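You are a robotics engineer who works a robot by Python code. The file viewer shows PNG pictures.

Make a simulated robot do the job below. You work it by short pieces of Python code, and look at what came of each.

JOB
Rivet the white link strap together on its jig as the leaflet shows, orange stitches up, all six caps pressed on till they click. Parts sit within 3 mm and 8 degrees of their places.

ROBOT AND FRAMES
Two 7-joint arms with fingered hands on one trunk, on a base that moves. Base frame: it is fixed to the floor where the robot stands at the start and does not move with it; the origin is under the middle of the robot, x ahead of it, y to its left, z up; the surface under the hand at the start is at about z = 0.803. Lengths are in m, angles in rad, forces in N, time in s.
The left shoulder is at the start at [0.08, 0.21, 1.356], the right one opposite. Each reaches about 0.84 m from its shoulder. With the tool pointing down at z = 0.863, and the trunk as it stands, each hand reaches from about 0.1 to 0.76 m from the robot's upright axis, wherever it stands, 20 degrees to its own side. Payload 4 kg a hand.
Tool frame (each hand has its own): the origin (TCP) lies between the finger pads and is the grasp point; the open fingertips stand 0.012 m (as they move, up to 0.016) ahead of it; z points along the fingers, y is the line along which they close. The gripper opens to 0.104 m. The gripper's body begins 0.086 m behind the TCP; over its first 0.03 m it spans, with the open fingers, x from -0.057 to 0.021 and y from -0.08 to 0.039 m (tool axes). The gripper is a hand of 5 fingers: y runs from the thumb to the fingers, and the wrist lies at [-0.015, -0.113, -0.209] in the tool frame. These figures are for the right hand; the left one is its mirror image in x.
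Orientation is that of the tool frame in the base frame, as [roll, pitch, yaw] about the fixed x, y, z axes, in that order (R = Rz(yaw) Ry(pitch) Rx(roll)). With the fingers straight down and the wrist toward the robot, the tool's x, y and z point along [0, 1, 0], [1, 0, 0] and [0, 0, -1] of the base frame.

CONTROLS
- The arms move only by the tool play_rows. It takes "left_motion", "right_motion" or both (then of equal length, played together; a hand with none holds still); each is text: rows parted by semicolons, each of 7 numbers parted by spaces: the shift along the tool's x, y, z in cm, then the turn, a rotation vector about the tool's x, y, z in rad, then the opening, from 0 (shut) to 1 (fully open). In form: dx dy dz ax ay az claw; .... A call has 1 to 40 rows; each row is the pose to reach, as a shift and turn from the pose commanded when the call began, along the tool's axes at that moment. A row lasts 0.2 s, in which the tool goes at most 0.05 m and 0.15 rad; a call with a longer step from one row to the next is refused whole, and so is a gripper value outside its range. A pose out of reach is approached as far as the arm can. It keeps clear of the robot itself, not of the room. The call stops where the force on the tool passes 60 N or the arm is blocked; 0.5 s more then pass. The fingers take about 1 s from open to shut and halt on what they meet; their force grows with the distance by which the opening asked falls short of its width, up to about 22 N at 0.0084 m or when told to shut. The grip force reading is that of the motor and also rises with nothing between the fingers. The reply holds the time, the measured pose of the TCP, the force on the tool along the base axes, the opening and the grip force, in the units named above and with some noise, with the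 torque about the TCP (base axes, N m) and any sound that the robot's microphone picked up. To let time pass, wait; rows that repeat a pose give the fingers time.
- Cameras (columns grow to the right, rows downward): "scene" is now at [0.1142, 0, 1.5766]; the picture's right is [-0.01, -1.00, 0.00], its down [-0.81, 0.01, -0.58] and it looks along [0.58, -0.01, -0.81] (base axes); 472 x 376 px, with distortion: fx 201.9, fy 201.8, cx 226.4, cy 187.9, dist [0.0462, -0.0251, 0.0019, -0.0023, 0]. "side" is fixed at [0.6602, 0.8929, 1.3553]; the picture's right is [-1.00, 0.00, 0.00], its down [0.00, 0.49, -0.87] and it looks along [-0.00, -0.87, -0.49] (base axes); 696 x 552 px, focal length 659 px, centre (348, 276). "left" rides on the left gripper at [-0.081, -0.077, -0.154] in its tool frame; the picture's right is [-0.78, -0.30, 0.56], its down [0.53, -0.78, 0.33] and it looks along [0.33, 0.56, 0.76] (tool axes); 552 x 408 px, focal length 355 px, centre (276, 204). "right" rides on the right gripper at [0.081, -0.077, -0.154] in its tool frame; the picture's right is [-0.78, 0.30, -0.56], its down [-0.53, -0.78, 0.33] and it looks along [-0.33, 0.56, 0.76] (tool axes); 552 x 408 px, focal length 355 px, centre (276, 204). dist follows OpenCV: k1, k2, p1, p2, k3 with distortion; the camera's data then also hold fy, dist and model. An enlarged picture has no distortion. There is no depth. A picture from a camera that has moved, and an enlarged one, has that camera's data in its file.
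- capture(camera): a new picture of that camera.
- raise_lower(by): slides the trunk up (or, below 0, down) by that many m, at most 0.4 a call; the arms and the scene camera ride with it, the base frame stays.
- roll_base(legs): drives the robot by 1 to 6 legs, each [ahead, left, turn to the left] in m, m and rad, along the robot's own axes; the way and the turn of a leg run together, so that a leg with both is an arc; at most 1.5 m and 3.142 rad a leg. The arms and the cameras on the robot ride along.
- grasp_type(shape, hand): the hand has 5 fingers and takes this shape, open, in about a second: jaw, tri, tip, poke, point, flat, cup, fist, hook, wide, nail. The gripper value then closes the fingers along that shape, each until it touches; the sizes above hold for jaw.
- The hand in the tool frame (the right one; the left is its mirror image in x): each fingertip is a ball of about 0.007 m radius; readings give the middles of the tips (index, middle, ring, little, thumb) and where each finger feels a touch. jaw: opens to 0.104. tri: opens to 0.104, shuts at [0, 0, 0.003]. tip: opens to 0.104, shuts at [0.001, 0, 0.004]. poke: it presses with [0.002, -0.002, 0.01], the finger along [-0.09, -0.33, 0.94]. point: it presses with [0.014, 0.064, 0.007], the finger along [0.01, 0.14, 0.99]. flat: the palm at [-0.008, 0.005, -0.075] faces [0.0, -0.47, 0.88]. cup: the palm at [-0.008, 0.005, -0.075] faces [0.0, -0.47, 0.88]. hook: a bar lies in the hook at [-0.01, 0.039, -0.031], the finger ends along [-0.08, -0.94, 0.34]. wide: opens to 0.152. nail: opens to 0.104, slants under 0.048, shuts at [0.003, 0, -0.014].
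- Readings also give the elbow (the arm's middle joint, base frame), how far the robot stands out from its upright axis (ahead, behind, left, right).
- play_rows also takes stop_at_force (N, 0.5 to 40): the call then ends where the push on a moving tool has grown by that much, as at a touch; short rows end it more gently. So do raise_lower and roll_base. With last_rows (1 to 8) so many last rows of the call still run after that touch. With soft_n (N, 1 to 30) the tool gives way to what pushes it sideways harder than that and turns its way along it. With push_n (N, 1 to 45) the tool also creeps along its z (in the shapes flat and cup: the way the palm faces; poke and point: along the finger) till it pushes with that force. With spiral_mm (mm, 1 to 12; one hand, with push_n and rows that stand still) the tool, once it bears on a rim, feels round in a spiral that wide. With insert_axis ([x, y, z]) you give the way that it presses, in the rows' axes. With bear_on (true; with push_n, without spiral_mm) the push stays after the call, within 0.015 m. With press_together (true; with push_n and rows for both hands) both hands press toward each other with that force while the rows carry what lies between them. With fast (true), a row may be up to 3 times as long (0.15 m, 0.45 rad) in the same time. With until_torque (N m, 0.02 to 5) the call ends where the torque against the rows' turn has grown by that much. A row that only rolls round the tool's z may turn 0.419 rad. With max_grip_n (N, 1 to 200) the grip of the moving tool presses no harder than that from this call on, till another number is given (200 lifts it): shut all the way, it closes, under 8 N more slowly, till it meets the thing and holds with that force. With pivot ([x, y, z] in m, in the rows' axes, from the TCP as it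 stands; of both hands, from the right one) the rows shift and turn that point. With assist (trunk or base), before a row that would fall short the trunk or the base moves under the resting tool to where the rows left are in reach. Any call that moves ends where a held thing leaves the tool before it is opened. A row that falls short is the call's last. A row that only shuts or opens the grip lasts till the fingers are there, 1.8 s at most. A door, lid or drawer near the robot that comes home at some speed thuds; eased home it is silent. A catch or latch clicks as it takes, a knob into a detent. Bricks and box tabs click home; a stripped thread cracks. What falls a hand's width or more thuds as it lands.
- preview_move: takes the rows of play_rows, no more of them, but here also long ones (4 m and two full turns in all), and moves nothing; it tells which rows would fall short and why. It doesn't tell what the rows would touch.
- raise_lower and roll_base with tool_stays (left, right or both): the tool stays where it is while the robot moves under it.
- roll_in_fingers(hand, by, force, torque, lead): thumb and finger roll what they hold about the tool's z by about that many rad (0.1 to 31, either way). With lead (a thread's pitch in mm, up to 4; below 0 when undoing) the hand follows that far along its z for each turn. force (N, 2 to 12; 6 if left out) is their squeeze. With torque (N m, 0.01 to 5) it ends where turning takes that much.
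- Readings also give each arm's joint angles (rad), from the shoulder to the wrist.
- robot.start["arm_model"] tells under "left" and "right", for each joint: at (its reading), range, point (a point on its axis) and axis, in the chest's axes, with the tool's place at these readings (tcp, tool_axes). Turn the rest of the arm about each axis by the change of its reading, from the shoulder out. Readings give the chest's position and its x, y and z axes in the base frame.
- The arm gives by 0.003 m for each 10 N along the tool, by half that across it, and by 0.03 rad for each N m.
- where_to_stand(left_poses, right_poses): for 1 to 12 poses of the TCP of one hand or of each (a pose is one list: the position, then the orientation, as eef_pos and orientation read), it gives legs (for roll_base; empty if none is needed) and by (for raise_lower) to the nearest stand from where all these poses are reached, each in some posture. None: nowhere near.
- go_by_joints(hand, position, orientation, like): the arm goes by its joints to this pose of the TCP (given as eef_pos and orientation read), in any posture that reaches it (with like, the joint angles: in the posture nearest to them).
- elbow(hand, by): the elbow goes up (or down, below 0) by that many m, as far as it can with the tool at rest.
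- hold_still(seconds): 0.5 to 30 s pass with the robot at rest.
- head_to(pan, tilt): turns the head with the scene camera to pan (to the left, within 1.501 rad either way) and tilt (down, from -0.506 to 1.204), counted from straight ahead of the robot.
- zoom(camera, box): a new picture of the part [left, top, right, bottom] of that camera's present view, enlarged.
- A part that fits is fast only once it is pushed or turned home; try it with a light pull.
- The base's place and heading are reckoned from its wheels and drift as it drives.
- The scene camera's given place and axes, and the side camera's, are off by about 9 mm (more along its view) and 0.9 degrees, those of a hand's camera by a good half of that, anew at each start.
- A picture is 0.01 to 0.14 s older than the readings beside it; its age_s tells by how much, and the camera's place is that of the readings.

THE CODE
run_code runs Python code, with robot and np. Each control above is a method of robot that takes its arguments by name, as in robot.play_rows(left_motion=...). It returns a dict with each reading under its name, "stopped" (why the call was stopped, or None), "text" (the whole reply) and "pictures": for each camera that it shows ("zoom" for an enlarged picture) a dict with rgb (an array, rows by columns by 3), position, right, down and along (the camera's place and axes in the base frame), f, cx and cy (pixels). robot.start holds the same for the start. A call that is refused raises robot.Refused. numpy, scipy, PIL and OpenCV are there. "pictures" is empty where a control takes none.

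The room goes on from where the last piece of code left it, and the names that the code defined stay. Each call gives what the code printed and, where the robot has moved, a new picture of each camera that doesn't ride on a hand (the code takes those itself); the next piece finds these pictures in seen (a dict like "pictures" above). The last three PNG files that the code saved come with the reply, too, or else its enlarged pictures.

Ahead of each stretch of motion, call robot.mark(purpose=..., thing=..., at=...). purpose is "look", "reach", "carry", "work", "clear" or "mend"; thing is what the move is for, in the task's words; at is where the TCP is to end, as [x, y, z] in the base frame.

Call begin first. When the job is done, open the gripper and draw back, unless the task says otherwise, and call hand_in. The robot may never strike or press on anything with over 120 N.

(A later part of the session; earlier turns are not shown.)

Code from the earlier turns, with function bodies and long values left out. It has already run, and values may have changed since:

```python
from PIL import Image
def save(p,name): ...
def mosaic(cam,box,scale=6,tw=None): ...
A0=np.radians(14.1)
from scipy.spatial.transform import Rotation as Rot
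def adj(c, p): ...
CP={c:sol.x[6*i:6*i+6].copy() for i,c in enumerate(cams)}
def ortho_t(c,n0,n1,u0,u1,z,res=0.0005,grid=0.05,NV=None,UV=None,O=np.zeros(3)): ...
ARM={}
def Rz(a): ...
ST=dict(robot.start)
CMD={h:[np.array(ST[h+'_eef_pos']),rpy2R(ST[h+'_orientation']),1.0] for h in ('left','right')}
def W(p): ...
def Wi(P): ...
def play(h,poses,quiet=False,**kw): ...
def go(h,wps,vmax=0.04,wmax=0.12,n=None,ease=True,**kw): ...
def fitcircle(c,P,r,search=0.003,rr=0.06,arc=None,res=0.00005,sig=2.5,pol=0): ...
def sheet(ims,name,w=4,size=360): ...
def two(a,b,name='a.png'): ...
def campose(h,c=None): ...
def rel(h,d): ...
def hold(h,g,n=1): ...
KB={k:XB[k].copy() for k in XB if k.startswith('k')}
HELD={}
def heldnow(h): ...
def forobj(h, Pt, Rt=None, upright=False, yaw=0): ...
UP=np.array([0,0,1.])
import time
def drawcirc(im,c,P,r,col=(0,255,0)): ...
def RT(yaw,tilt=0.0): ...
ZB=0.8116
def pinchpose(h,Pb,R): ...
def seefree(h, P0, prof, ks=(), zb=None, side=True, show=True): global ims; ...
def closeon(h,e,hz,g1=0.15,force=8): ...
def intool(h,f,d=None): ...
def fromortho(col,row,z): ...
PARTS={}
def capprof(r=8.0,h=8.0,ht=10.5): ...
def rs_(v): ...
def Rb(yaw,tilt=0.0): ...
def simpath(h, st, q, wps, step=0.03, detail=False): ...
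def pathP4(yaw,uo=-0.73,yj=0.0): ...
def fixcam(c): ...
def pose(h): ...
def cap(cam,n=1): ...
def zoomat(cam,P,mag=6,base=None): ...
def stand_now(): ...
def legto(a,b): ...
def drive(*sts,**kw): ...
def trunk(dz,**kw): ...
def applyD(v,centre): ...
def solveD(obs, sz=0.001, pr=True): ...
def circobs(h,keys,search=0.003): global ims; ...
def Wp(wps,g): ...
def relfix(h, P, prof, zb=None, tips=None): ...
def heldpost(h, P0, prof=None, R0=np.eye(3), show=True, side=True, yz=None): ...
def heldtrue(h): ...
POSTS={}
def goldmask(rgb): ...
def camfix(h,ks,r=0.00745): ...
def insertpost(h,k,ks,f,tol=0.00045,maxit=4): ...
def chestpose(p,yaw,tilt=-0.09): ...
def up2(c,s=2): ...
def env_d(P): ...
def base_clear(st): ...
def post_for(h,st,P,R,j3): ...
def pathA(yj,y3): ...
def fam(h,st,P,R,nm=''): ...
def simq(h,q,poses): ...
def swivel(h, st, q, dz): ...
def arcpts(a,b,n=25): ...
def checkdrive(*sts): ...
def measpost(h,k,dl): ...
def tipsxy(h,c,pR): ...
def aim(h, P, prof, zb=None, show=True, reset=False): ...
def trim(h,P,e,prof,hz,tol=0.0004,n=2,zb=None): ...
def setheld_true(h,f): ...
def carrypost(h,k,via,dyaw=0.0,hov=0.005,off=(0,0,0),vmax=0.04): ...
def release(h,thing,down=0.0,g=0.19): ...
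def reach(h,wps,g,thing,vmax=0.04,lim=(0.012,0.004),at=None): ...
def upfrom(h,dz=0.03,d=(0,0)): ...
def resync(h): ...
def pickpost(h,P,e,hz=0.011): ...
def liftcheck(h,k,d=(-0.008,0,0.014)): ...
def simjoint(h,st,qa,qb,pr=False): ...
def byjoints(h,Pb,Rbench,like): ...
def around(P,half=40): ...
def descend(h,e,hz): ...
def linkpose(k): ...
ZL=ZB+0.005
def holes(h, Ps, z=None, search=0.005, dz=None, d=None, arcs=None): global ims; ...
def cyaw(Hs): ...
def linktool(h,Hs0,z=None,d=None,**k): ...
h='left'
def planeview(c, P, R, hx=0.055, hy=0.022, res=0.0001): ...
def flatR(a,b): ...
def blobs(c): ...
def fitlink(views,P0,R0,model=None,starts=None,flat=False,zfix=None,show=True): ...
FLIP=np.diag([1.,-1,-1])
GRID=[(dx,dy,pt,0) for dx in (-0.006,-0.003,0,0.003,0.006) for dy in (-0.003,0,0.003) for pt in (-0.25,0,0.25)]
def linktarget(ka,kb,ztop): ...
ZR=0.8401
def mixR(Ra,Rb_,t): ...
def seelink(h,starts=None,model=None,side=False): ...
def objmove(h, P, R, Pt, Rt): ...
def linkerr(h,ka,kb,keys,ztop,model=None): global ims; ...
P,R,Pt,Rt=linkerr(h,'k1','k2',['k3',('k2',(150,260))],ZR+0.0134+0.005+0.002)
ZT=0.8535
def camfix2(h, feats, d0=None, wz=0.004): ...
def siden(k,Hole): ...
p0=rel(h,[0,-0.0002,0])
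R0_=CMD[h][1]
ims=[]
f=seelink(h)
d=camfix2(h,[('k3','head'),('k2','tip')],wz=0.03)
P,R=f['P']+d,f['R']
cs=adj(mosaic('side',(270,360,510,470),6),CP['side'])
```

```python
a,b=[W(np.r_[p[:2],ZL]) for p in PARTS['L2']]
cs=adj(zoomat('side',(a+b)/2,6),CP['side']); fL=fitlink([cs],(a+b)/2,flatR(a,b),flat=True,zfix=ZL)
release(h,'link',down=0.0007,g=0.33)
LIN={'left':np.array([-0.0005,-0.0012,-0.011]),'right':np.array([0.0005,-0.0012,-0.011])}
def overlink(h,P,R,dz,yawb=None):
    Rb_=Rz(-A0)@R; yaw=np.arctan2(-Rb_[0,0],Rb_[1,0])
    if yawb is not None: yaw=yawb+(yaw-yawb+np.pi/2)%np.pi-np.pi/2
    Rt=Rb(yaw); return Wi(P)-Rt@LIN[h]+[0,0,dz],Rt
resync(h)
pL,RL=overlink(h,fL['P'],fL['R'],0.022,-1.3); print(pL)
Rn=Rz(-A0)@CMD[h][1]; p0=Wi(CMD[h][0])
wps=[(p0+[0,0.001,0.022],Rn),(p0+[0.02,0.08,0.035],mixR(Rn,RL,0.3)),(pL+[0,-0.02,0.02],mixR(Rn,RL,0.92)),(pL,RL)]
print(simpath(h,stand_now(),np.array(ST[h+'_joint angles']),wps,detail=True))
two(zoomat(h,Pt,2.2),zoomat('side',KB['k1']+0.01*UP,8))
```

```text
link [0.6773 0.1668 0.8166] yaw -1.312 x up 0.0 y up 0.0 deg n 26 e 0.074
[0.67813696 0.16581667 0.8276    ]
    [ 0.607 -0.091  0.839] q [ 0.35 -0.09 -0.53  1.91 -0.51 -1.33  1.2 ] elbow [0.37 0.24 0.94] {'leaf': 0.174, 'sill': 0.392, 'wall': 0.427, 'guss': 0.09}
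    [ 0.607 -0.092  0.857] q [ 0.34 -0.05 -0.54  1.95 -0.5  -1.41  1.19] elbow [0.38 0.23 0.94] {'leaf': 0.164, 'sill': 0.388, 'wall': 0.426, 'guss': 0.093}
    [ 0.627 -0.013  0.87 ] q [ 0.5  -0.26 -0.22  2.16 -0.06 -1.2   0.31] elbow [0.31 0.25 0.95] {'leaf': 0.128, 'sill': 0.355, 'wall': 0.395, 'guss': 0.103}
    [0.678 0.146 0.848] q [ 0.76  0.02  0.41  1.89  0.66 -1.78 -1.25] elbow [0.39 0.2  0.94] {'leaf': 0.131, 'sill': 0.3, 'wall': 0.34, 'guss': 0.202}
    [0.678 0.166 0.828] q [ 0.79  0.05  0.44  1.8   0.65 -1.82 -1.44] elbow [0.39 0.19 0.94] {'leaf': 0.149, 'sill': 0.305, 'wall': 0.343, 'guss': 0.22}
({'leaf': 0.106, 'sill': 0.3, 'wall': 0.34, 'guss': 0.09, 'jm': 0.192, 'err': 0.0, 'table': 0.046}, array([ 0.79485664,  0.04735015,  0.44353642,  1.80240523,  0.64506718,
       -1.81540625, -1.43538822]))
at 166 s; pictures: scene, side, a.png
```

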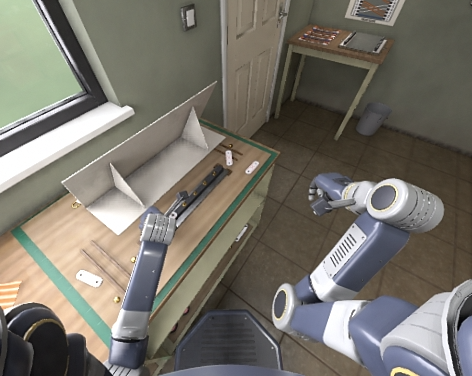

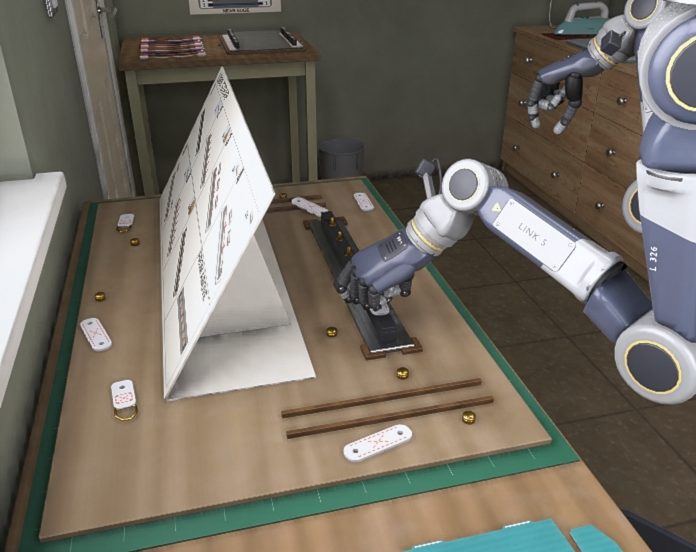

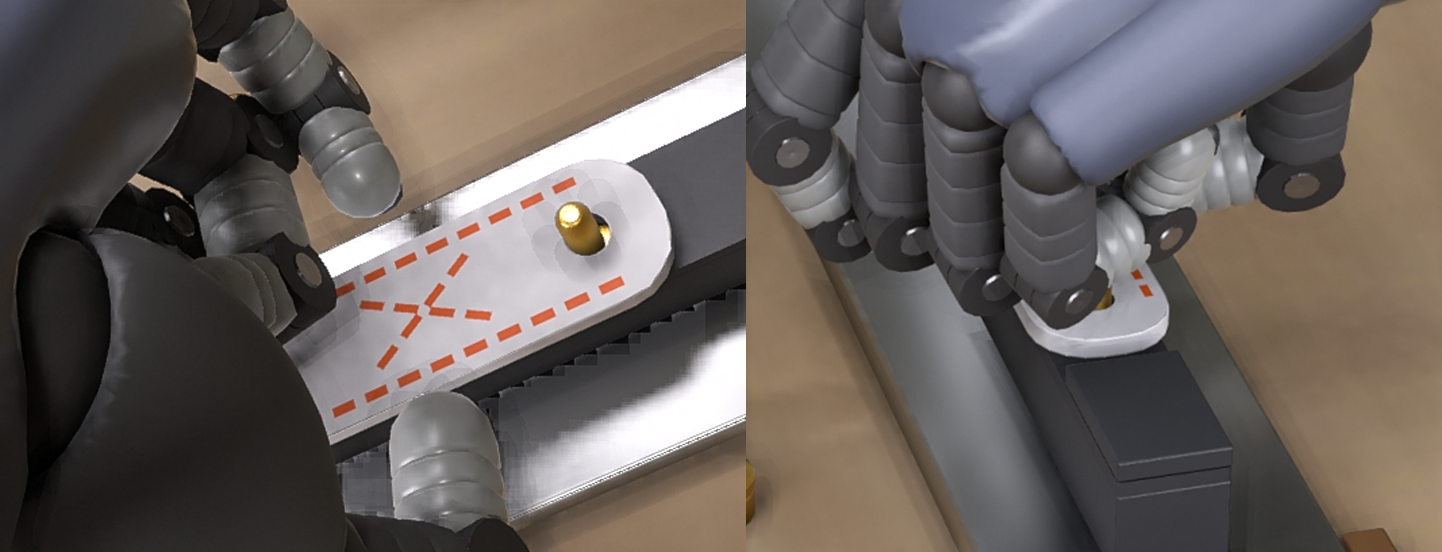

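```python
wps[-1]=(pL-[0,0,0.006],RL)
reach(h,wps,0.33,'link',at=pL-[0,0,0.022])
def seeflat(h,P,R,model=None,z=ZL,mag=2.8):
    c=adj(zoomat(h,P,mag),CP[h]); st=[(dx,dy,0,0) for dx in (-0.006,-0.003,0,0.003,0.006) for dy in (-0.003,0,0.003)]
    f=fitlink([c],P,R,model=model,starts=st); p_,R_=campose(h); f['T']=R_.T@(f['P']-p_); x=R_.T@f['R'][:,0]; f['dyaw']=-np.arctan(x[1]/x[0])
    print('   in tool',np.round(f['T']*1000,2),'dyaw %.3f'%f['dyaw']); return f
f=seeflat(h,fL['P'],fL['R'])
two(cap(h),f['ims'][0]); 
cs=adj(zoomat('side',Pt,6),CP['side']); g=fitlink([cs],Pt-0.0154*UP,Rt); save(cs,'b.png')
```

```text
{'leaf': 0.106, 'sill': 0.3, 'wall': 0.34, 'guss': 0.09, 'jm': 0.21, 'err': 0.0, 'table': 0.047}
left t 170.0 bench [0.6812 0.1652 0.8241] rot [-1.000e-03  3.000e-03 -1.315e+00] err [3.1 0.1 2.5] gap 0.0341 gf 0.1 F [0.2, 0.4, -0.4] stop None
   q [0.829, 0.054, 0.41, 1.794, 0.648, -1.817, -1.44] tips [-0.0012, 0.0239, -0.0127] [-0.0011, -0.0246, -0.0147] chest z 1.2348
    ["left joints allow a turn about the tool's z of: [0.349, -2.618]"]
   link [0.6762 0.1676 0.8163] yaw -1.311 x up 0.1 y up 0.0 deg n 18 e 0.064
   in tool [-3.51 -3.89  8.09] dyaw 0.005
   link [ 0.6062 -0.0951  0.8426] yaw 0.006 x up -0.0 y up -0.2 deg n 26 e 0.031
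at 170 s; pictures: scene, side, a.png, b.png
```

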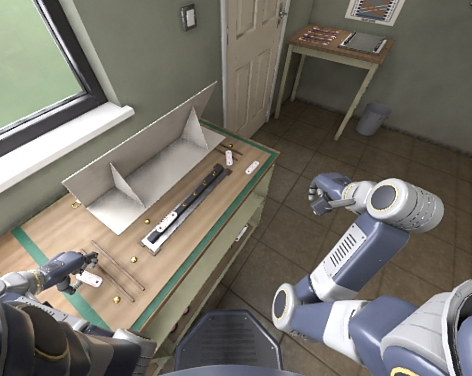

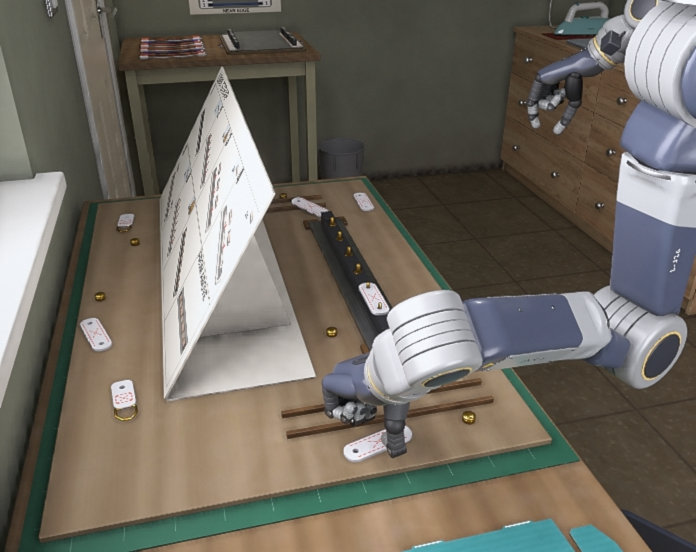

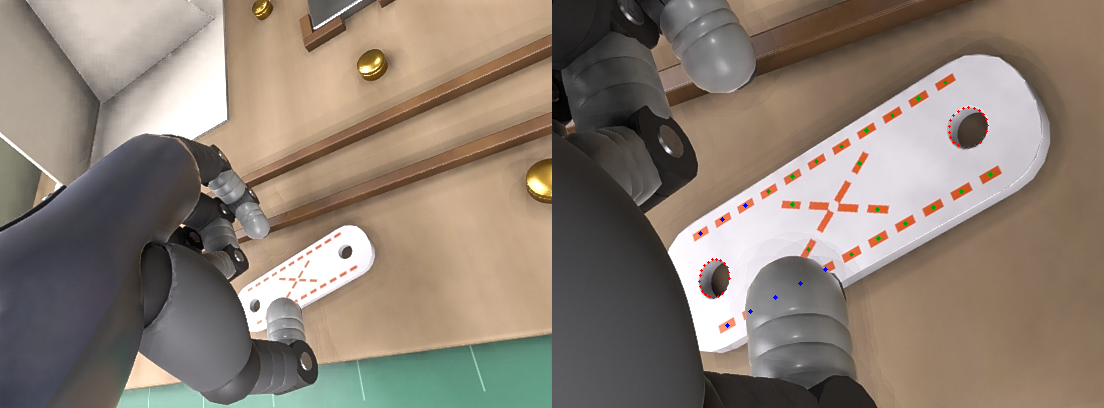

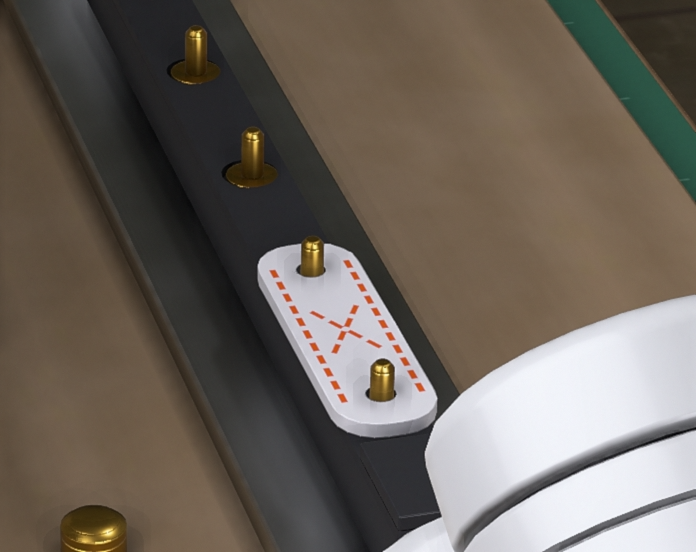

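```python
def centre(h,f,dz,n=3,g=None,tgt=None):
    tgt=LIN[h] if tgt is None else tgt
    e=f['T']-tgt; R=CMD[h][1]; e[2]=dz
    go(h,[(CMD[h][0]+R@e,Rz(f['dyaw'] if abs(f['dyaw'])>0.012 else 0)@R,g)],n=n); time.sleep(0.3)
centre(h,f,0.013)
f=seeflat(h,f['P'],f['R']); two(f['ims'][0],zoomat('side',f['P'],6))
```

```text
left t 171.0 bench [0.6758 0.1665 0.8094] rot [-2.000e-03  1.000e-03 -1.315e+00] err [ 1.5 -0.8  0.8] gap 0.0338 gf 0.0 F [0.6, -0.3, -0.5] stop None
   q [0.831, 0.021, 0.415, 1.773, 0.654, -1.778, -1.475] tips [-0.0012, 0.0239, -0.0127] [-0.0011, -0.0246, -0.0147] chest z 1.2349
    ['left_touch: [[-0.0019, 0.0341, -0.0102], -, -, -, -]', "left joints allow a turn about the tool's z of: [0.349, -2.618]"]
   link [0.6766 0.168  0.8151] yaw -1.312 x up 0.1 y up -0.0 deg n 19 e 0.050
   in tool [ 0.8   0.22 -5.86] dyaw 0.006
at 171 s; pictures: scene, side, a.png
```

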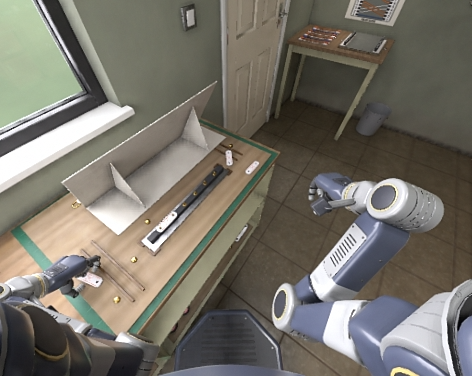

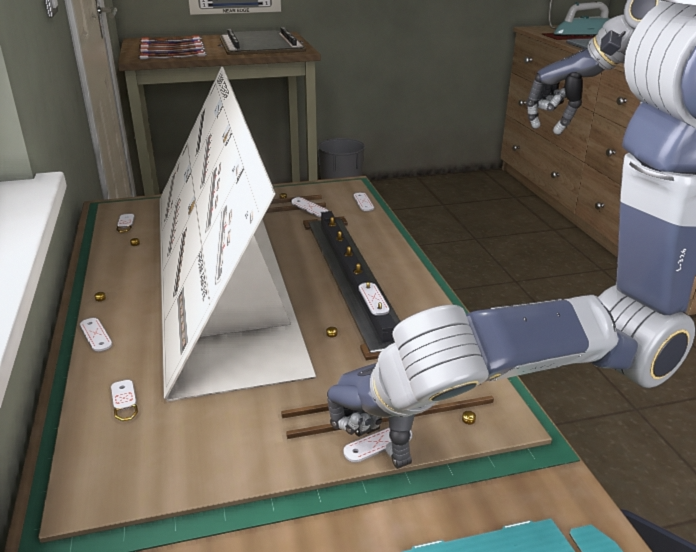

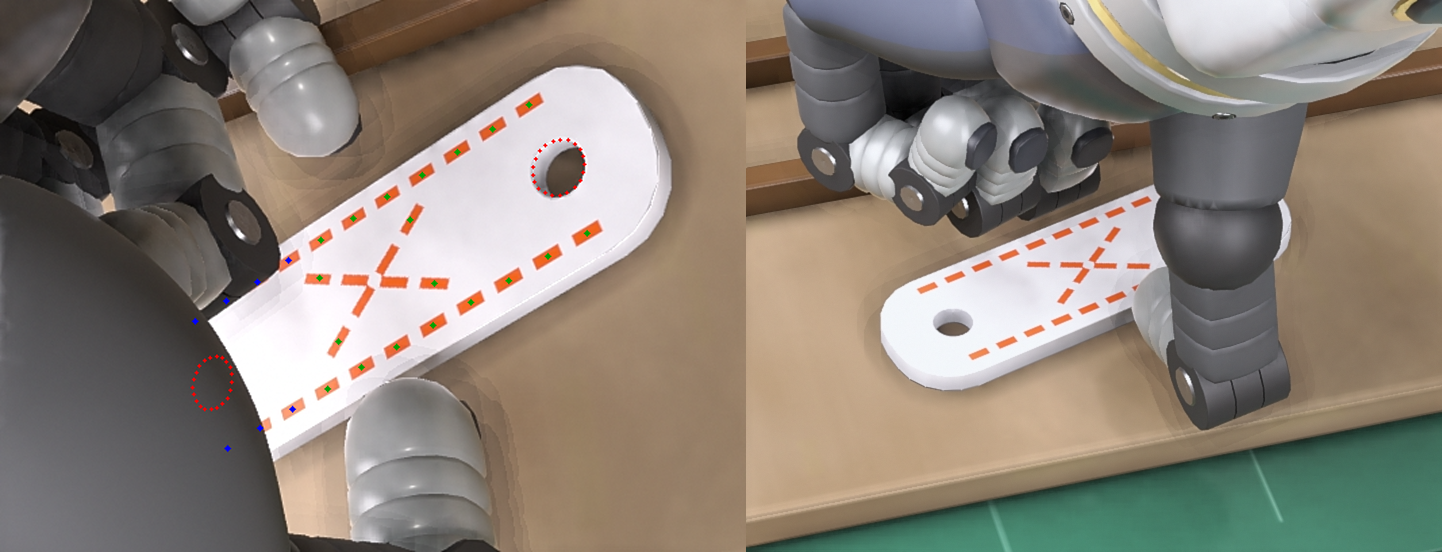

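```python
p0,R0_,_=CMD[h]
r=play(h,[(p0+R0_@np.array([0.001*min(1,i/2),-y,0]),R0_,0.33) for i,y in enumerate((0.0015,0.003,0.004,0.005,0.0055,0.006,0.006,0.006),1)],push_n=3)
f=seeflat(h,f['P'],f['R']); two(f['ims'][0],zoomat('side',f['P'],6))
```

```text
left t 172.9 bench [0.675  0.1725 0.8082] rot [-3.00e-03 -1.00e-03 -1.32e+00] err [0. 0. 0.] gap 0.0352 gf 0.0 F [0.9, -0.3, 3.7] stop None
   q [0.841, 0.024, 0.426, 1.759, 0.656, -1.784, -1.497] tips [-0.002, 0.0233, -0.014] [-0.0011, -0.0246, -0.0147] chest z 1.2349
    ['left_touch: [[-0.0019, 0.0407, -0.0119], -, -, -, -]', "left joints allow a turn about the tool's z of: [0.349, -2.793]"]
   link [0.6771 0.1675 0.8156] yaw -1.312 x up 0.1 y up -0.0 deg n 20 e 0.052
   in tool [-0.33  5.43 -8.56] dyaw 0.006
at 173 s; pictures: scene, side, a.png
```

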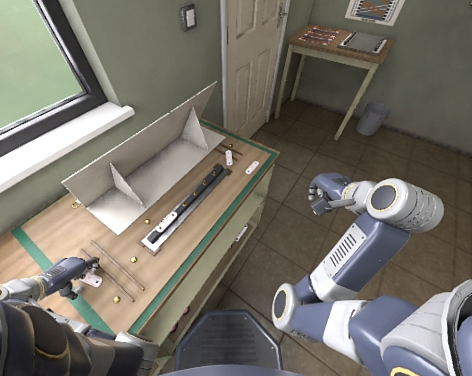

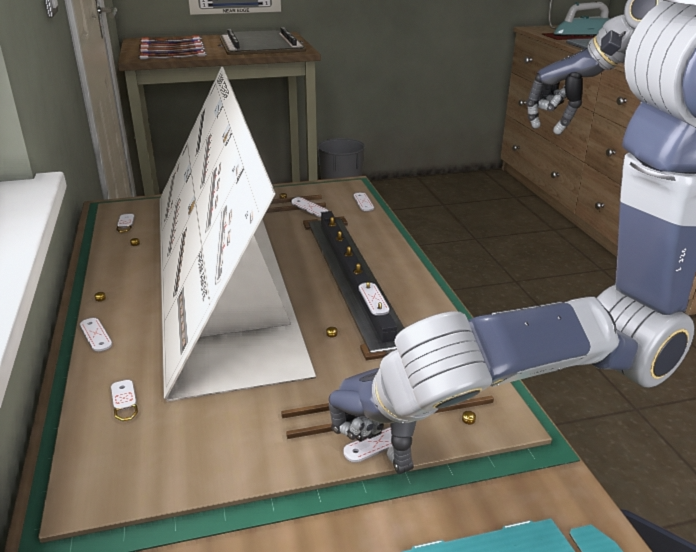

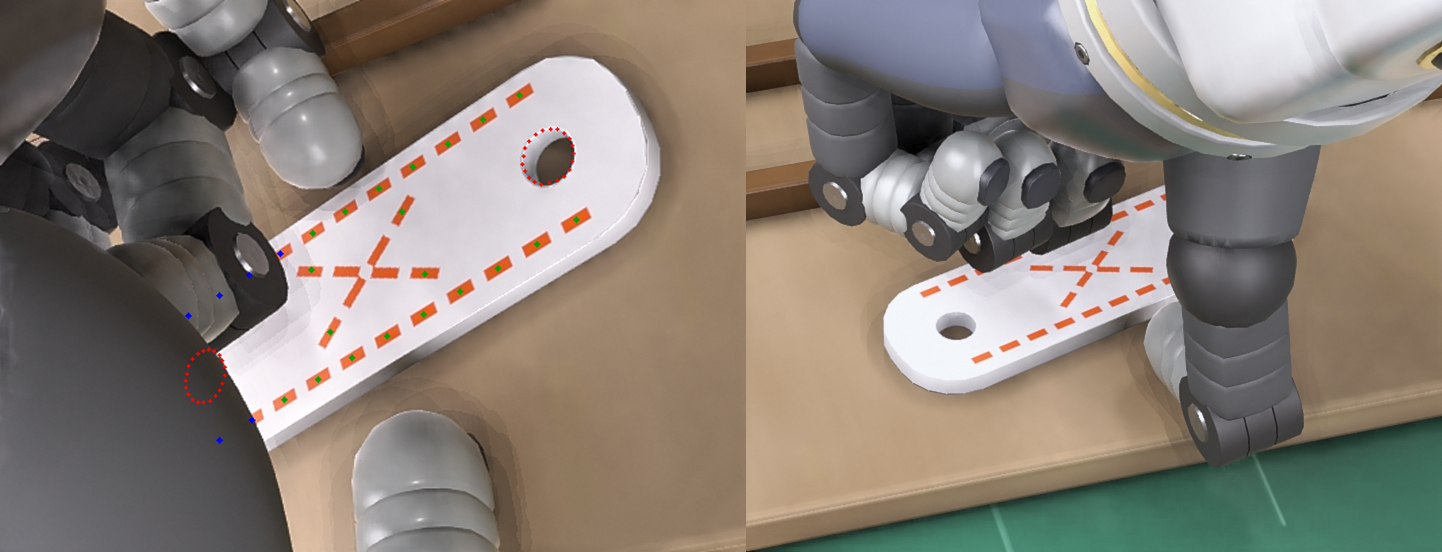

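```python
p0,R0_,_=CMD[h]
r=play(h,[(p0+R0_@np.array([0,-y,0]),R0_,0.27) for y in (0.0005,0.001,0.002,0.003,0.003,0.003)],push_n=3)
f=seeflat(h,f['P'],f['R']); two(f['ims'][0],zoomat('side',f['P'],6))
```

```text
left t 174.7 bench [0.6751 0.1782 0.8047] rot [-0.004 -0.    -1.318] err [0. 0. 0.] gap 0.0278 gf 0.1 F [0.5, 0.9, 2.0] stop None
   q [0.848, 0.023, 0.433, 1.754, 0.656, -1.785, -1.511] tips [-0.0022, 0.0206, -0.0142] [-0.0025, -0.0223, -0.0148] chest z 1.2348
    ['left_touch: [[-0.0019, 0.0427, -0.0149], -, -, -, -]', "left joints allow a turn about the tool's z of: [0.349, -2.793]"]
Traceback (most recent call last):
  File "code117", line 3, in <module>
    f=seeflat(h,f['P'],f['R']); two(f['ims'][0],zoomat('side',f['P'],6))
  File "code114", line 5, in seeflat
    f=fitlink([c],P,R,model=model,starts=st); p_,R_=campose(h); f['T']=R_.T@(f['P']-p_); x=R_.T@f['R'][:,0]; f['dyaw']=-np.arctan(x[1]/x[0])
                                                                             ~^^^^^
TypeError: 'NoneType' object is not subscriptable
at 175 s; pictures: scene, side, 1095_zoom.png
```

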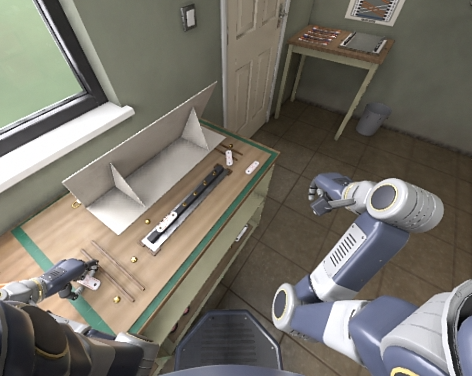

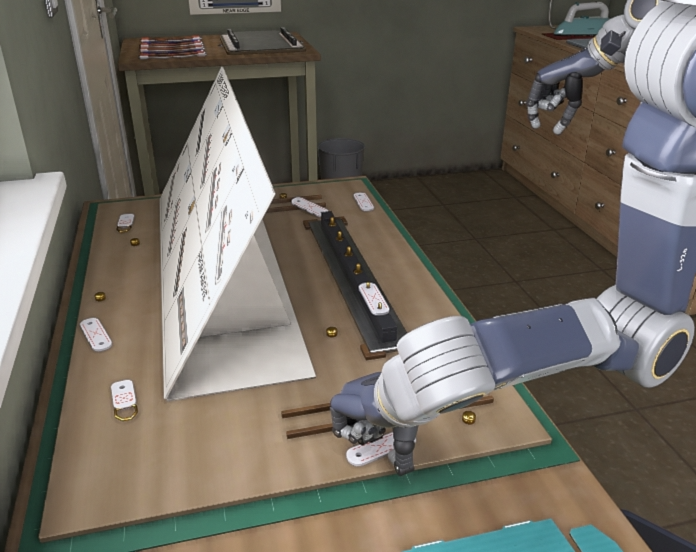

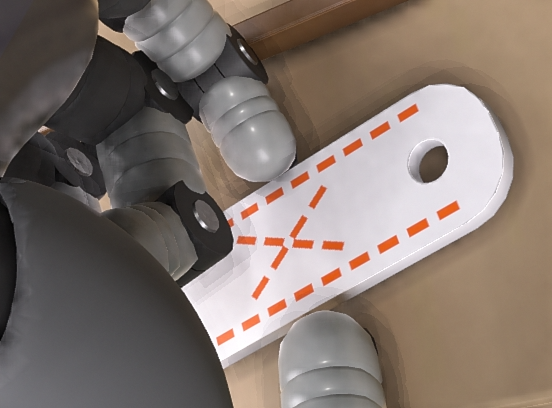

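```python
r=play(h,hold(h,0.0,5),push_n=3,max_grip_n=5)
def initheld(h,x=None):
    HELD[h]=(LIN[h].copy() if x is None else np.array(x),FLIP.copy())
initheld(h); f=seelink(h,starts=GRID); two(f['ims'][0],zoomat('side',f['P'],6))
```

```text
left t 176.3 bench [0.6743 0.1761 0.805 ] rot [-0.003 -0.    -1.32 ] err [0. 0. 0.] gap 0.0216 gf 5.1 F [0.5, -0.2, 1.1] stop None
   q [0.846, 0.024, 0.431, 1.754, 0.653, -1.784, -1.511] tips [-0.0029, 0.0187, -0.0139] [-0.0032, -0.0192, -0.0147] chest z 1.2348
    ['left_touch: [[0.0, 0.0132, -0.0094], -, -, -, [-0.0012, -0.0135, -0.0092]]', "left joints allow a turn about the tool's z of: [0.349, -2.793]"]
   link [0.6737 0.1768 0.8161] yaw -1.340 x up 0.1 y up 0.1 deg n 19 e 0.050
   in tool [ -0.79  -0.13 -11.16]
at 176 s; pictures: scene, side, a.png
```

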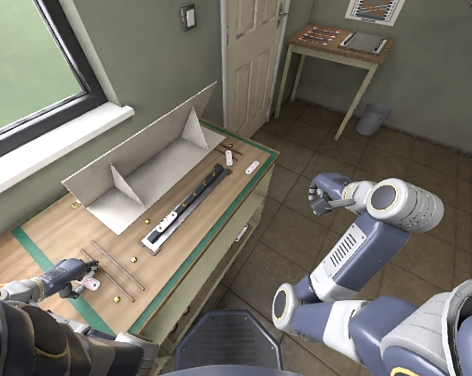

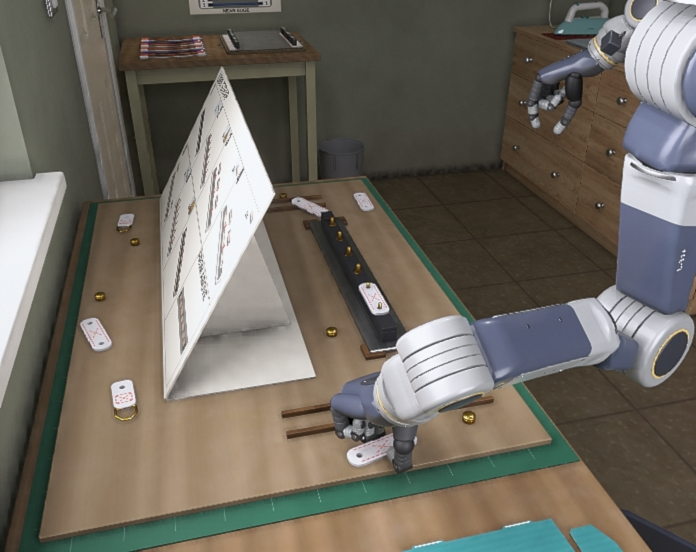

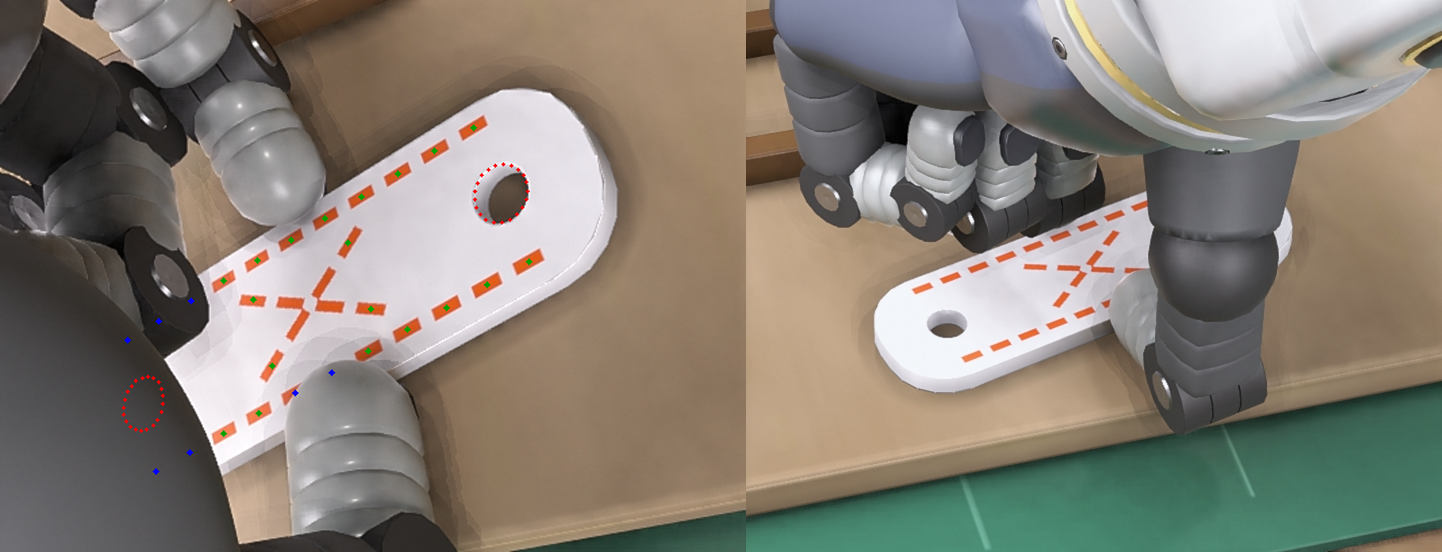

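```python
robot.mark(purpose='carry',thing='link',at=list((KB['k5']+KB['k6'])/2))
p0,R0_,_=CMD[h]
r=play(h,[(p0+UP*z,R0_,0) for z in (0.004,0.012,0.02,0.028)]); time.sleep(0.3)
f=seelink(h); two(f['ims'][0],zoomat('side',f['P'],6)); resync(h)
for ka,kb in (('k3','k4'),('k5','k6')):
    Pt,Rt=linktarget(ka,kb,ZR+0.0134+0.005+0.008); pt,Rtt=forobj(h,Pt,Rt); Rend=Rz(-A0)@Rtt; Rn=Rz(-A0)@CMD[h][1]; p0=Wi(CMD[h][0])
    wps=[(p0+[-0.01,-0.03,0.03],Rn),((0.63,-0.03,0.885),mixR(Rn,Rend,0.6)),(Wi(pt)+[0,0.04,0.014],Rend),(Wi(pt),Rend)]
    print(simpath(h,stand_now(),np.array(ST[h+'_joint angles']),wps,detail=True))
print(ARM[h]['lim'])
```

```text
left t 177.5 bench [0.6751 0.1788 0.8332] rot [-0.005  0.003 -1.316] err [0.1 2.8 0.2] gap 0.0214 gf 4.8 F [0.1, -0.1, 0.6] stop None
   q [0.853, 0.058, 0.44, 1.822, 0.654, -1.873, -1.463] tips [-0.0029, 0.0187, -0.0139] [-0.002, -0.0188, -0.0153] chest z 1.2348
    ['left_touch: [[0.0004, 0.0126, -0.0077], -, -, -, [0.0007, -0.0133, -0.0081]]', "left joints allow a turn about the tool's z of: [0.175, -2.618]"]
   link [0.6724 0.1776 0.8421] yaw -1.343 x up 6.6 y up 0.7 deg n 19 e 0.055
   in tool [ -0.92  -0.32 -10.5 ]
    [0.674 0.179 0.835] q [ 0.85  0.06  0.44  1.82  0.65 -1.87 -1.46] elbow [0.4  0.19 0.93] {'leaf': 0.159, 'sill': 0.308, 'wall': 0.347, 'guss': 0.234}
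    [0.664 0.148 0.862] q [ 0.79  0.04  0.39  1.94  0.67 -1.89 -1.31] elbow [0.39 0.2  0.93] {'leaf': 0.133, 'sill': 0.316, 'wall': 0.357, 'guss': 0.21}
    [ 0.63  -0.03   0.885] q [ 0.38 -0.12 -0.23  2.14 -0.14 -1.36  0.27] elbow [0.35 0.24 0.94] {'leaf': 0.115, 'sill': 0.349, 'wall': 0.391, 'guss': 0.093}
    [ 0.607 -0.171  0.87 ] q [ 0.03  0.37 -0.5   1.62 -0.46 -1.71  1.34] elbow [0.46 0.14 0.95] {'leaf': 0.158, 'sill': 0.387, 'wall': 0.427, 'guss': 0.104}
    [ 0.607 -0.211  0.856] q [-0.04  0.47 -0.5   1.43 -0.42 -1.67  1.43] elbow [0.47 0.11 0.96] {'leaf': 0.165, 'sill': 0.389, 'wall': 0.427, 'guss': 0.116}
({'leaf': 0.103, 'sill': 0.308, 'wall': 0.347, 'guss': 0.088, 'jm': 0.112, 'err': 0.0, 'table': 0.032}, array([-0.03867312,  0.47085444, -0.49609898,  1.43219937, -0.42335426,
       -1.66769789,  1.43269854]))
    [0.674 0.179 0.835] q [ 0.85  0.06  0.44  1.82  0.65 -1.87 -1.46] elbow [0.4  0.19 0.93] {'leaf': 0.159, 'sill': 0.308, 'wall': 0.347, 'guss': 0.234}
    [0.664 0.148 0.862] q [ 0.79  0.04  0.39  1.94  0.67 -1.89 -1.31] elbow [0.39 0.2  0.93] {'leaf': 0.133, 'sill': 0.316, 'wall': 0.357, 'guss': 0.21}
    [ 0.63  -0.03   0.885] q [ 0.39 -0.12 -0.23  2.14 -0.13 -1.36  0.25] elbow [0.35 0.24 0.94] {'leaf': 0.114, 'sill': 0.349, 'wall': 0.39, 'guss': 0.093}
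    [ 0.608 -0.291  0.87 ] q [-0.19  0.73 -0.44  1.09 -0.36 -1.61  1.5 ] elbow [0.49 0.04 1.  ] {'leaf': 0.158, 'sill': 0.387, 'wall': 0.427, 'guss': 0.171}
    [ 0.608 -0.331  0.856] q [-0.26  0.85 -0.43  0.82 -0.33 -1.5   1.57] elbow [0.48 0.01 1.02] {'leaf': 0.165, 'sill': 0.388, 'wall': 0.427, 'guss': 0.175}
({'leaf': 0.104, 'sill': 0.308, 'wall': 0.347, 'guss': 0.08, 'jm': 0.112, 'err': 0.0, 'table': 0.032}, array([-0.26452036,  0.85484724, -0.43038573,  0.82160577, -0.32851619,
       -1.49587761,  1.5710805 ]))
[[-1.8675   1.8675 ]
 [-1.15192  2.16421]
 [-2.56563  2.56563]
 [ 0.03491  2.56563]
 [-2.86234  2.86234]
 [-2.00713  2.00713]
 [-3.00197  3.00197]]
at 177 s; pictures: scene, side, a.png
```

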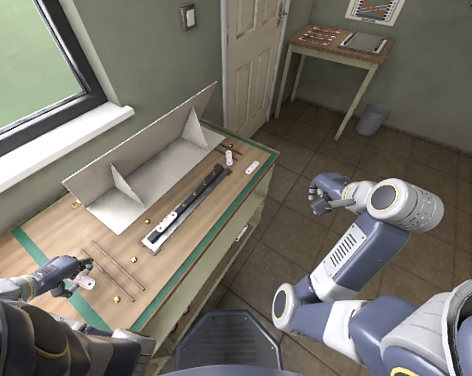

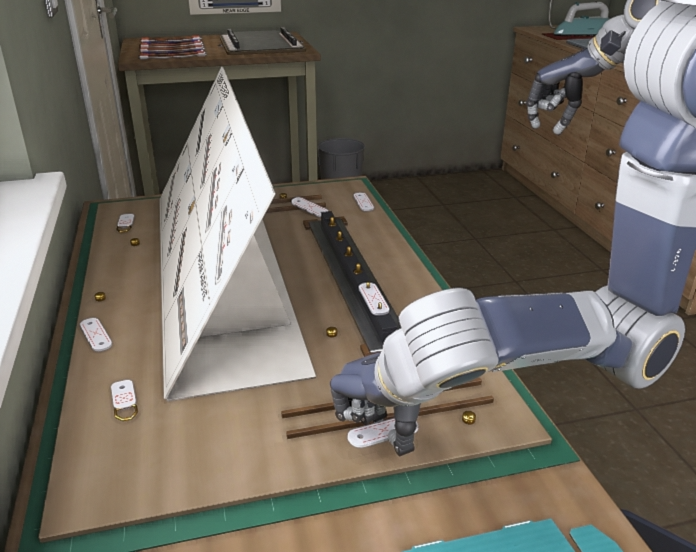

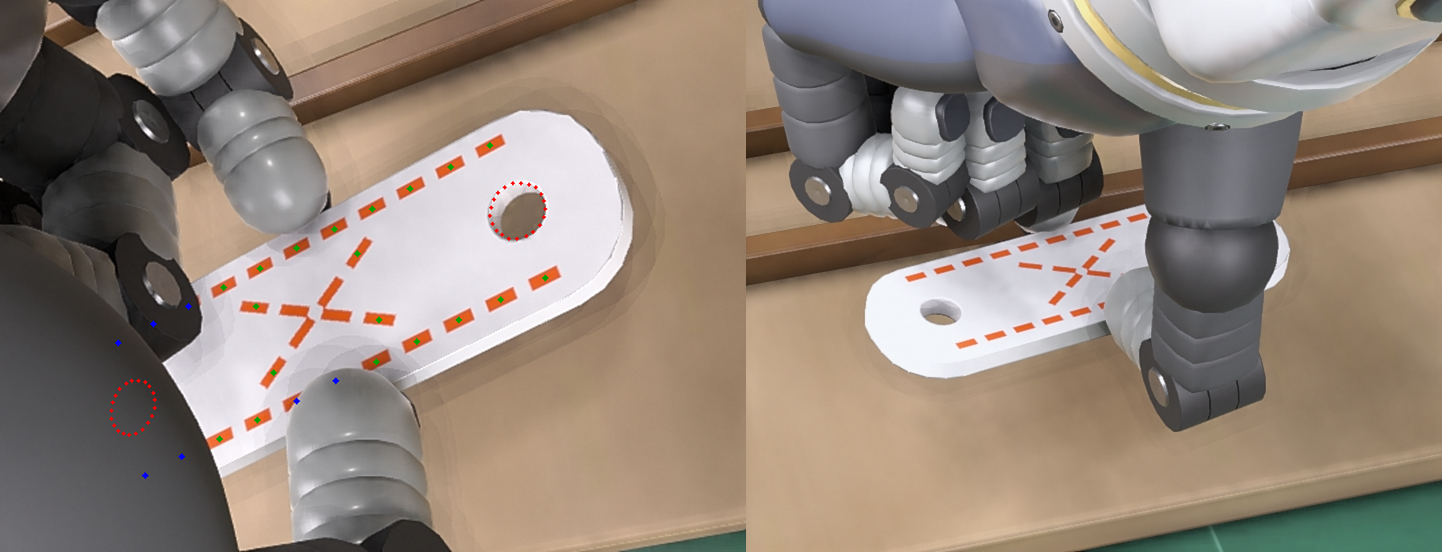

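```python
ka,kb='k3','k4'
Pt,Rt=linktarget(ka,kb,ZR+0.0134+0.005+0.009); pt,Rtt=forobj(h,Pt,Rt); Rend=Rz(-A0)@Rtt; Rn=Rz(-A0)@CMD[h][1]; p0=Wi(CMD[h][0])
wps=[(p0+[-0.01,-0.04,0.022],mixR(Rn,Rend,0.12)),((0.63,-0.03,0.88),mixR(Rn,Rend,0.6)),(Wi(pt)+[0,0.04,0.014],Rend),(Wi(pt),Rend)]
print(simpath(h,stand_now(),np.array(ST[h+'_joint angles']),wps)[0])
robot.mark(purpose='carry',thing='link',at=list(pt-0.022*UP))
go(h,Wp(wps,0),vmax=0.034); time.sleep(0.4)
def linkerr(h,ka,kb,feats,ztop,model=None,wz=4e-3):
    global ims
    ims=[]; f=seelink(h,model=model); d=camfix2(h,feats,wz=wz); P,R=f['P']+d,f['R']; Pt,Rt=linktarget(ka,kb,ztop)
    if R[:,0]@Rt[:,0]<0: Rt=Rt@np.diag([-1,-1,1.])
    print('   link - target',np.round(Rz(-A0)@(P-Pt)*1000,2),'turn',np.round(np.degrees(Rot.from_matrix(Rz(-A0)@R@Rt.T@Rz(A0)).as_rotvec()),2))
    ims.append(f['ims'][0]); return P,R,Pt,Rt
P,R,Pt,Rt=linkerr(h,ka,kb,[('k5','head'),('k4','head',(150,260))],ZT+0.005+0.002); ims.append(cap(h)['rgb']); sheet(ims,'a.png')
```

```text
{'leaf': 0.106, 'sill': 0.308, 'wall': 0.347, 'guss': 0.088, 'jm': 0.134, 'err': 0.0, 'table': 0.032}
left t 181.8 bench [ 0.607  -0.2118  0.8545] rot [-0.116 -0.006  0.027] err [ 0.1 -0.8 -2.5] gap 0.0213 gf 5.4 F [0.4, 0.8, -1.1] stop None
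   q [-0.047, 0.471, -0.487, 1.436, -0.426, -1.67, 1.429] tips [-0.0029, 0.0187, -0.0139] [-0.002, -0.0188, -0.0153] chest z 1.2346
    ['left_touch: [[0.0015, 0.0134, -0.0084], -, -, -, [0.0019, -0.0124, -0.0078]]', "left joints allow a turn about the tool's z of: [4.363, -1.92]"]
   link [ 0.6074 -0.2137  0.8644] yaw -0.000 x up 3.2 y up 0.2 deg n 19 e 0.057
   in tool [-0.87 -0.29 -9.87]
   shift [-0.2   1.18  0.96] res [0.02, 0.02]
   link - target [ 0.53 -1.83  4.83] turn [3.2  0.23 0.09]
at 182 s; pictures: scene, side, a.png
```

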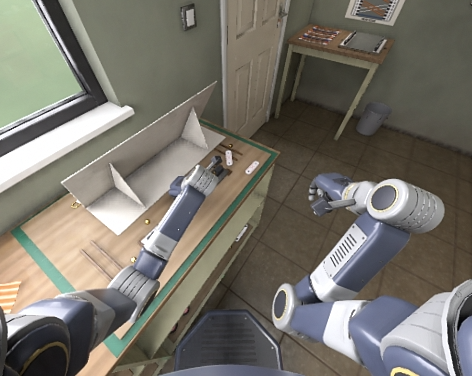

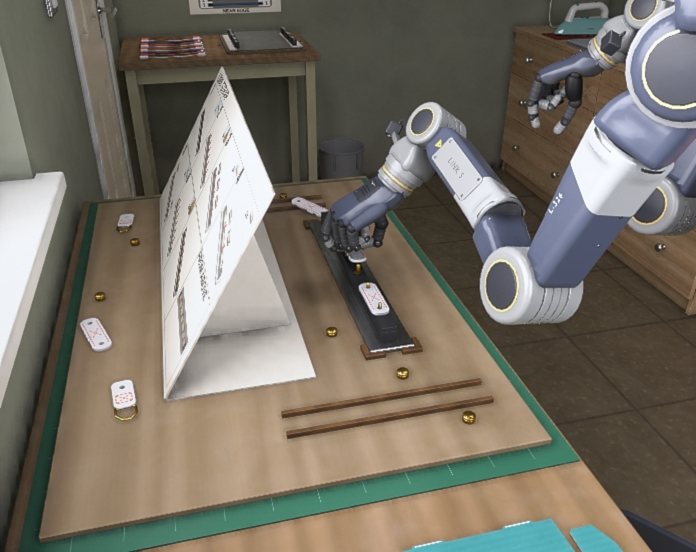

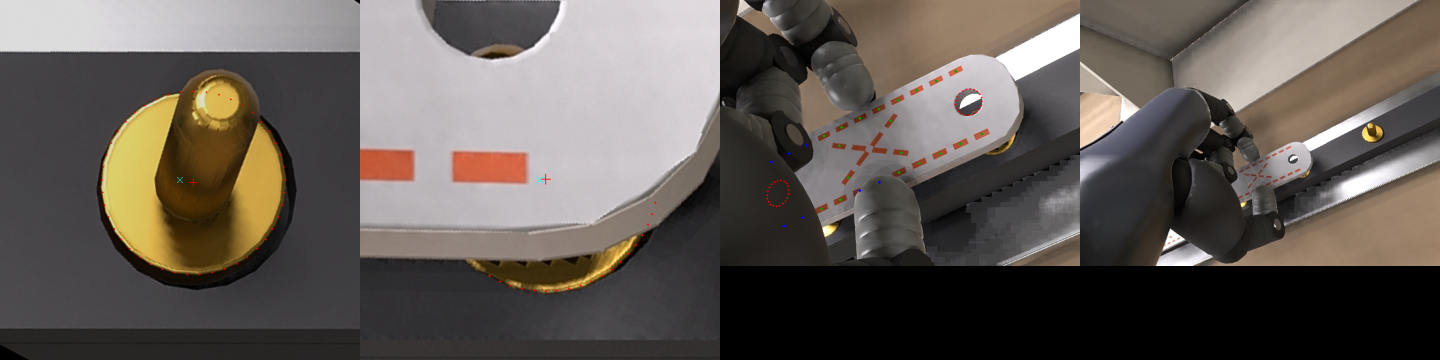

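```python
p1,R1=objmove(h,P,R,Pt,Rt); go(h,[(p1,R1,0)],n=3); time.sleep(0.35)
P,R,Pt,Rt=linkerr(h,ka,kb,[('k5','head'),('k4','tip')],ZT+0.005+0.002,wz=0.03); siden(ka,P+0.03*R[:,0]); sheet(ims,'a.png',w=5,size=280)
```

```text
left t 182.7 bench [ 0.6083 -0.2106  0.8518] rot [-0.168 -0.013  0.026] err [ 1.9 -0.5 -0.4] gap 0.0213 gf 5.2 F [-0.6, 0.3, 0.3] stop None
   q [-0.028, 0.424, -0.487, 1.473, -0.442, -1.616, 1.452] tips [-0.0029, 0.0187, -0.0139] [-0.002, -0.0188, -0.0153] chest z 1.2346
    ['left_touch: [[0.0015, 0.0138, -0.0083], -, -, -, [0.0002, -0.0132, -0.0085]]', "left joints allow a turn about the tool's z of: [4.363, -2.094]"]
   link [ 0.6063 -0.2106  0.86  ] yaw 0.002 x up 0.3 y up 0.0 deg n 19 e 0.061
   in tool [-0.92 -0.33 -9.95]
   shift [1.21 0.17 0.49] res [0.04, 0.04]
   link - target [0.79 0.28 0.03] turn [0.35 0.02 0.19]
   side: hole [-0.23  0.65  0.  ] post [0.3  0.07] hole-post [0.17 0.78]
at 183 s; pictures: scene, side, a.png
```

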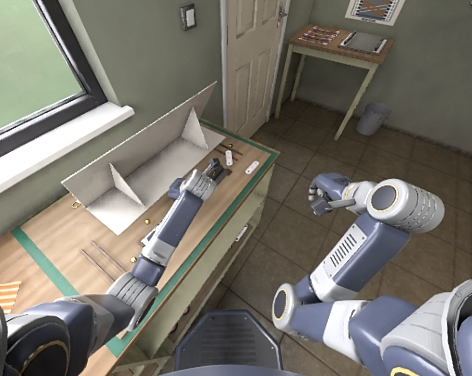

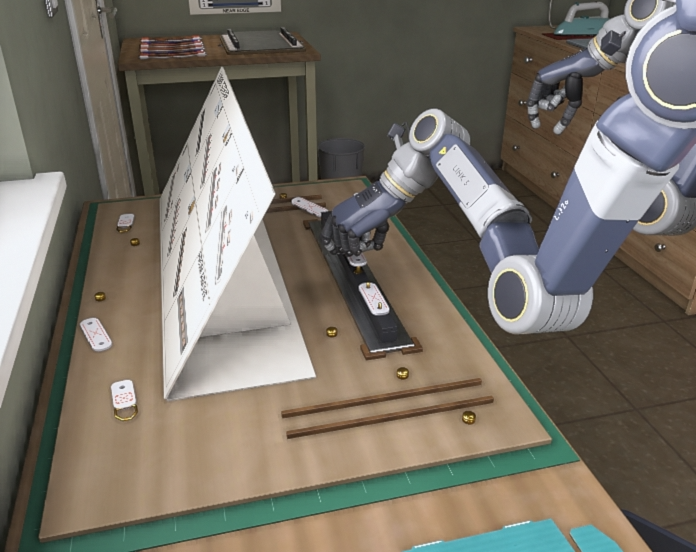

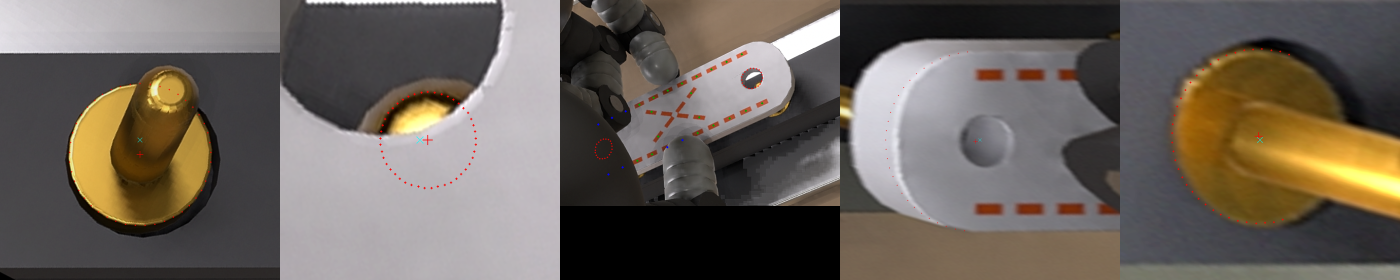

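```python
p0=rel(h,[-0.0005,-0.0003,0]); R0_=CMD[h][1]
r=play(h,[(p0-UP*z,R0_,0) for z in (0.002,0.0045,0.007,0.010,0.013,0.0158)],stop_at_force=2.5); time.sleep(0.3)
ims=[]; f=seelink(h); d=camfix2(h,[('k5','head'),('k4','tip')],wz=0.03); print(np.round(Wi(f['P']+d),4))
two(zoomat(h,Pt,2.2),zoomat('side',KB[ka]+0.01*UP,8))
```

```text
left t 184.2 bench [ 0.6074 -0.2102  0.8356] rot [-0.167 -0.012  0.026] err [ 1.3  0.1 -0.8] gap 0.021 gf 5.2 F [0.1, -0.3, 0.2] stop None
   q [-0.028, 0.403, -0.489, 1.445, -0.452, -1.574, 1.473] tips [-0.0029, 0.0187, -0.0139] [-0.0033, -0.0189, -0.0157] chest z 1.2346
    ['left_touch: [[0.001, 0.0133, -0.0078], -, -, -, [-0.0003, -0.0129, -0.0074]]', "left joints allow a turn about the tool's z of: [4.363, -1.92]"]
   link [ 0.6064 -0.2097  0.8443] yaw 0.031 x up 1.7 y up -0.4 deg n 19 e 0.053
   in tool [-1.42 -0.62 -9.8 ]
   shift [ 0.46 -0.34  0.1 ] res [0.54, 0.54]
[ 0.6068 -0.2101  0.8444]
at 184 s; pictures: scene, side, a.png
```

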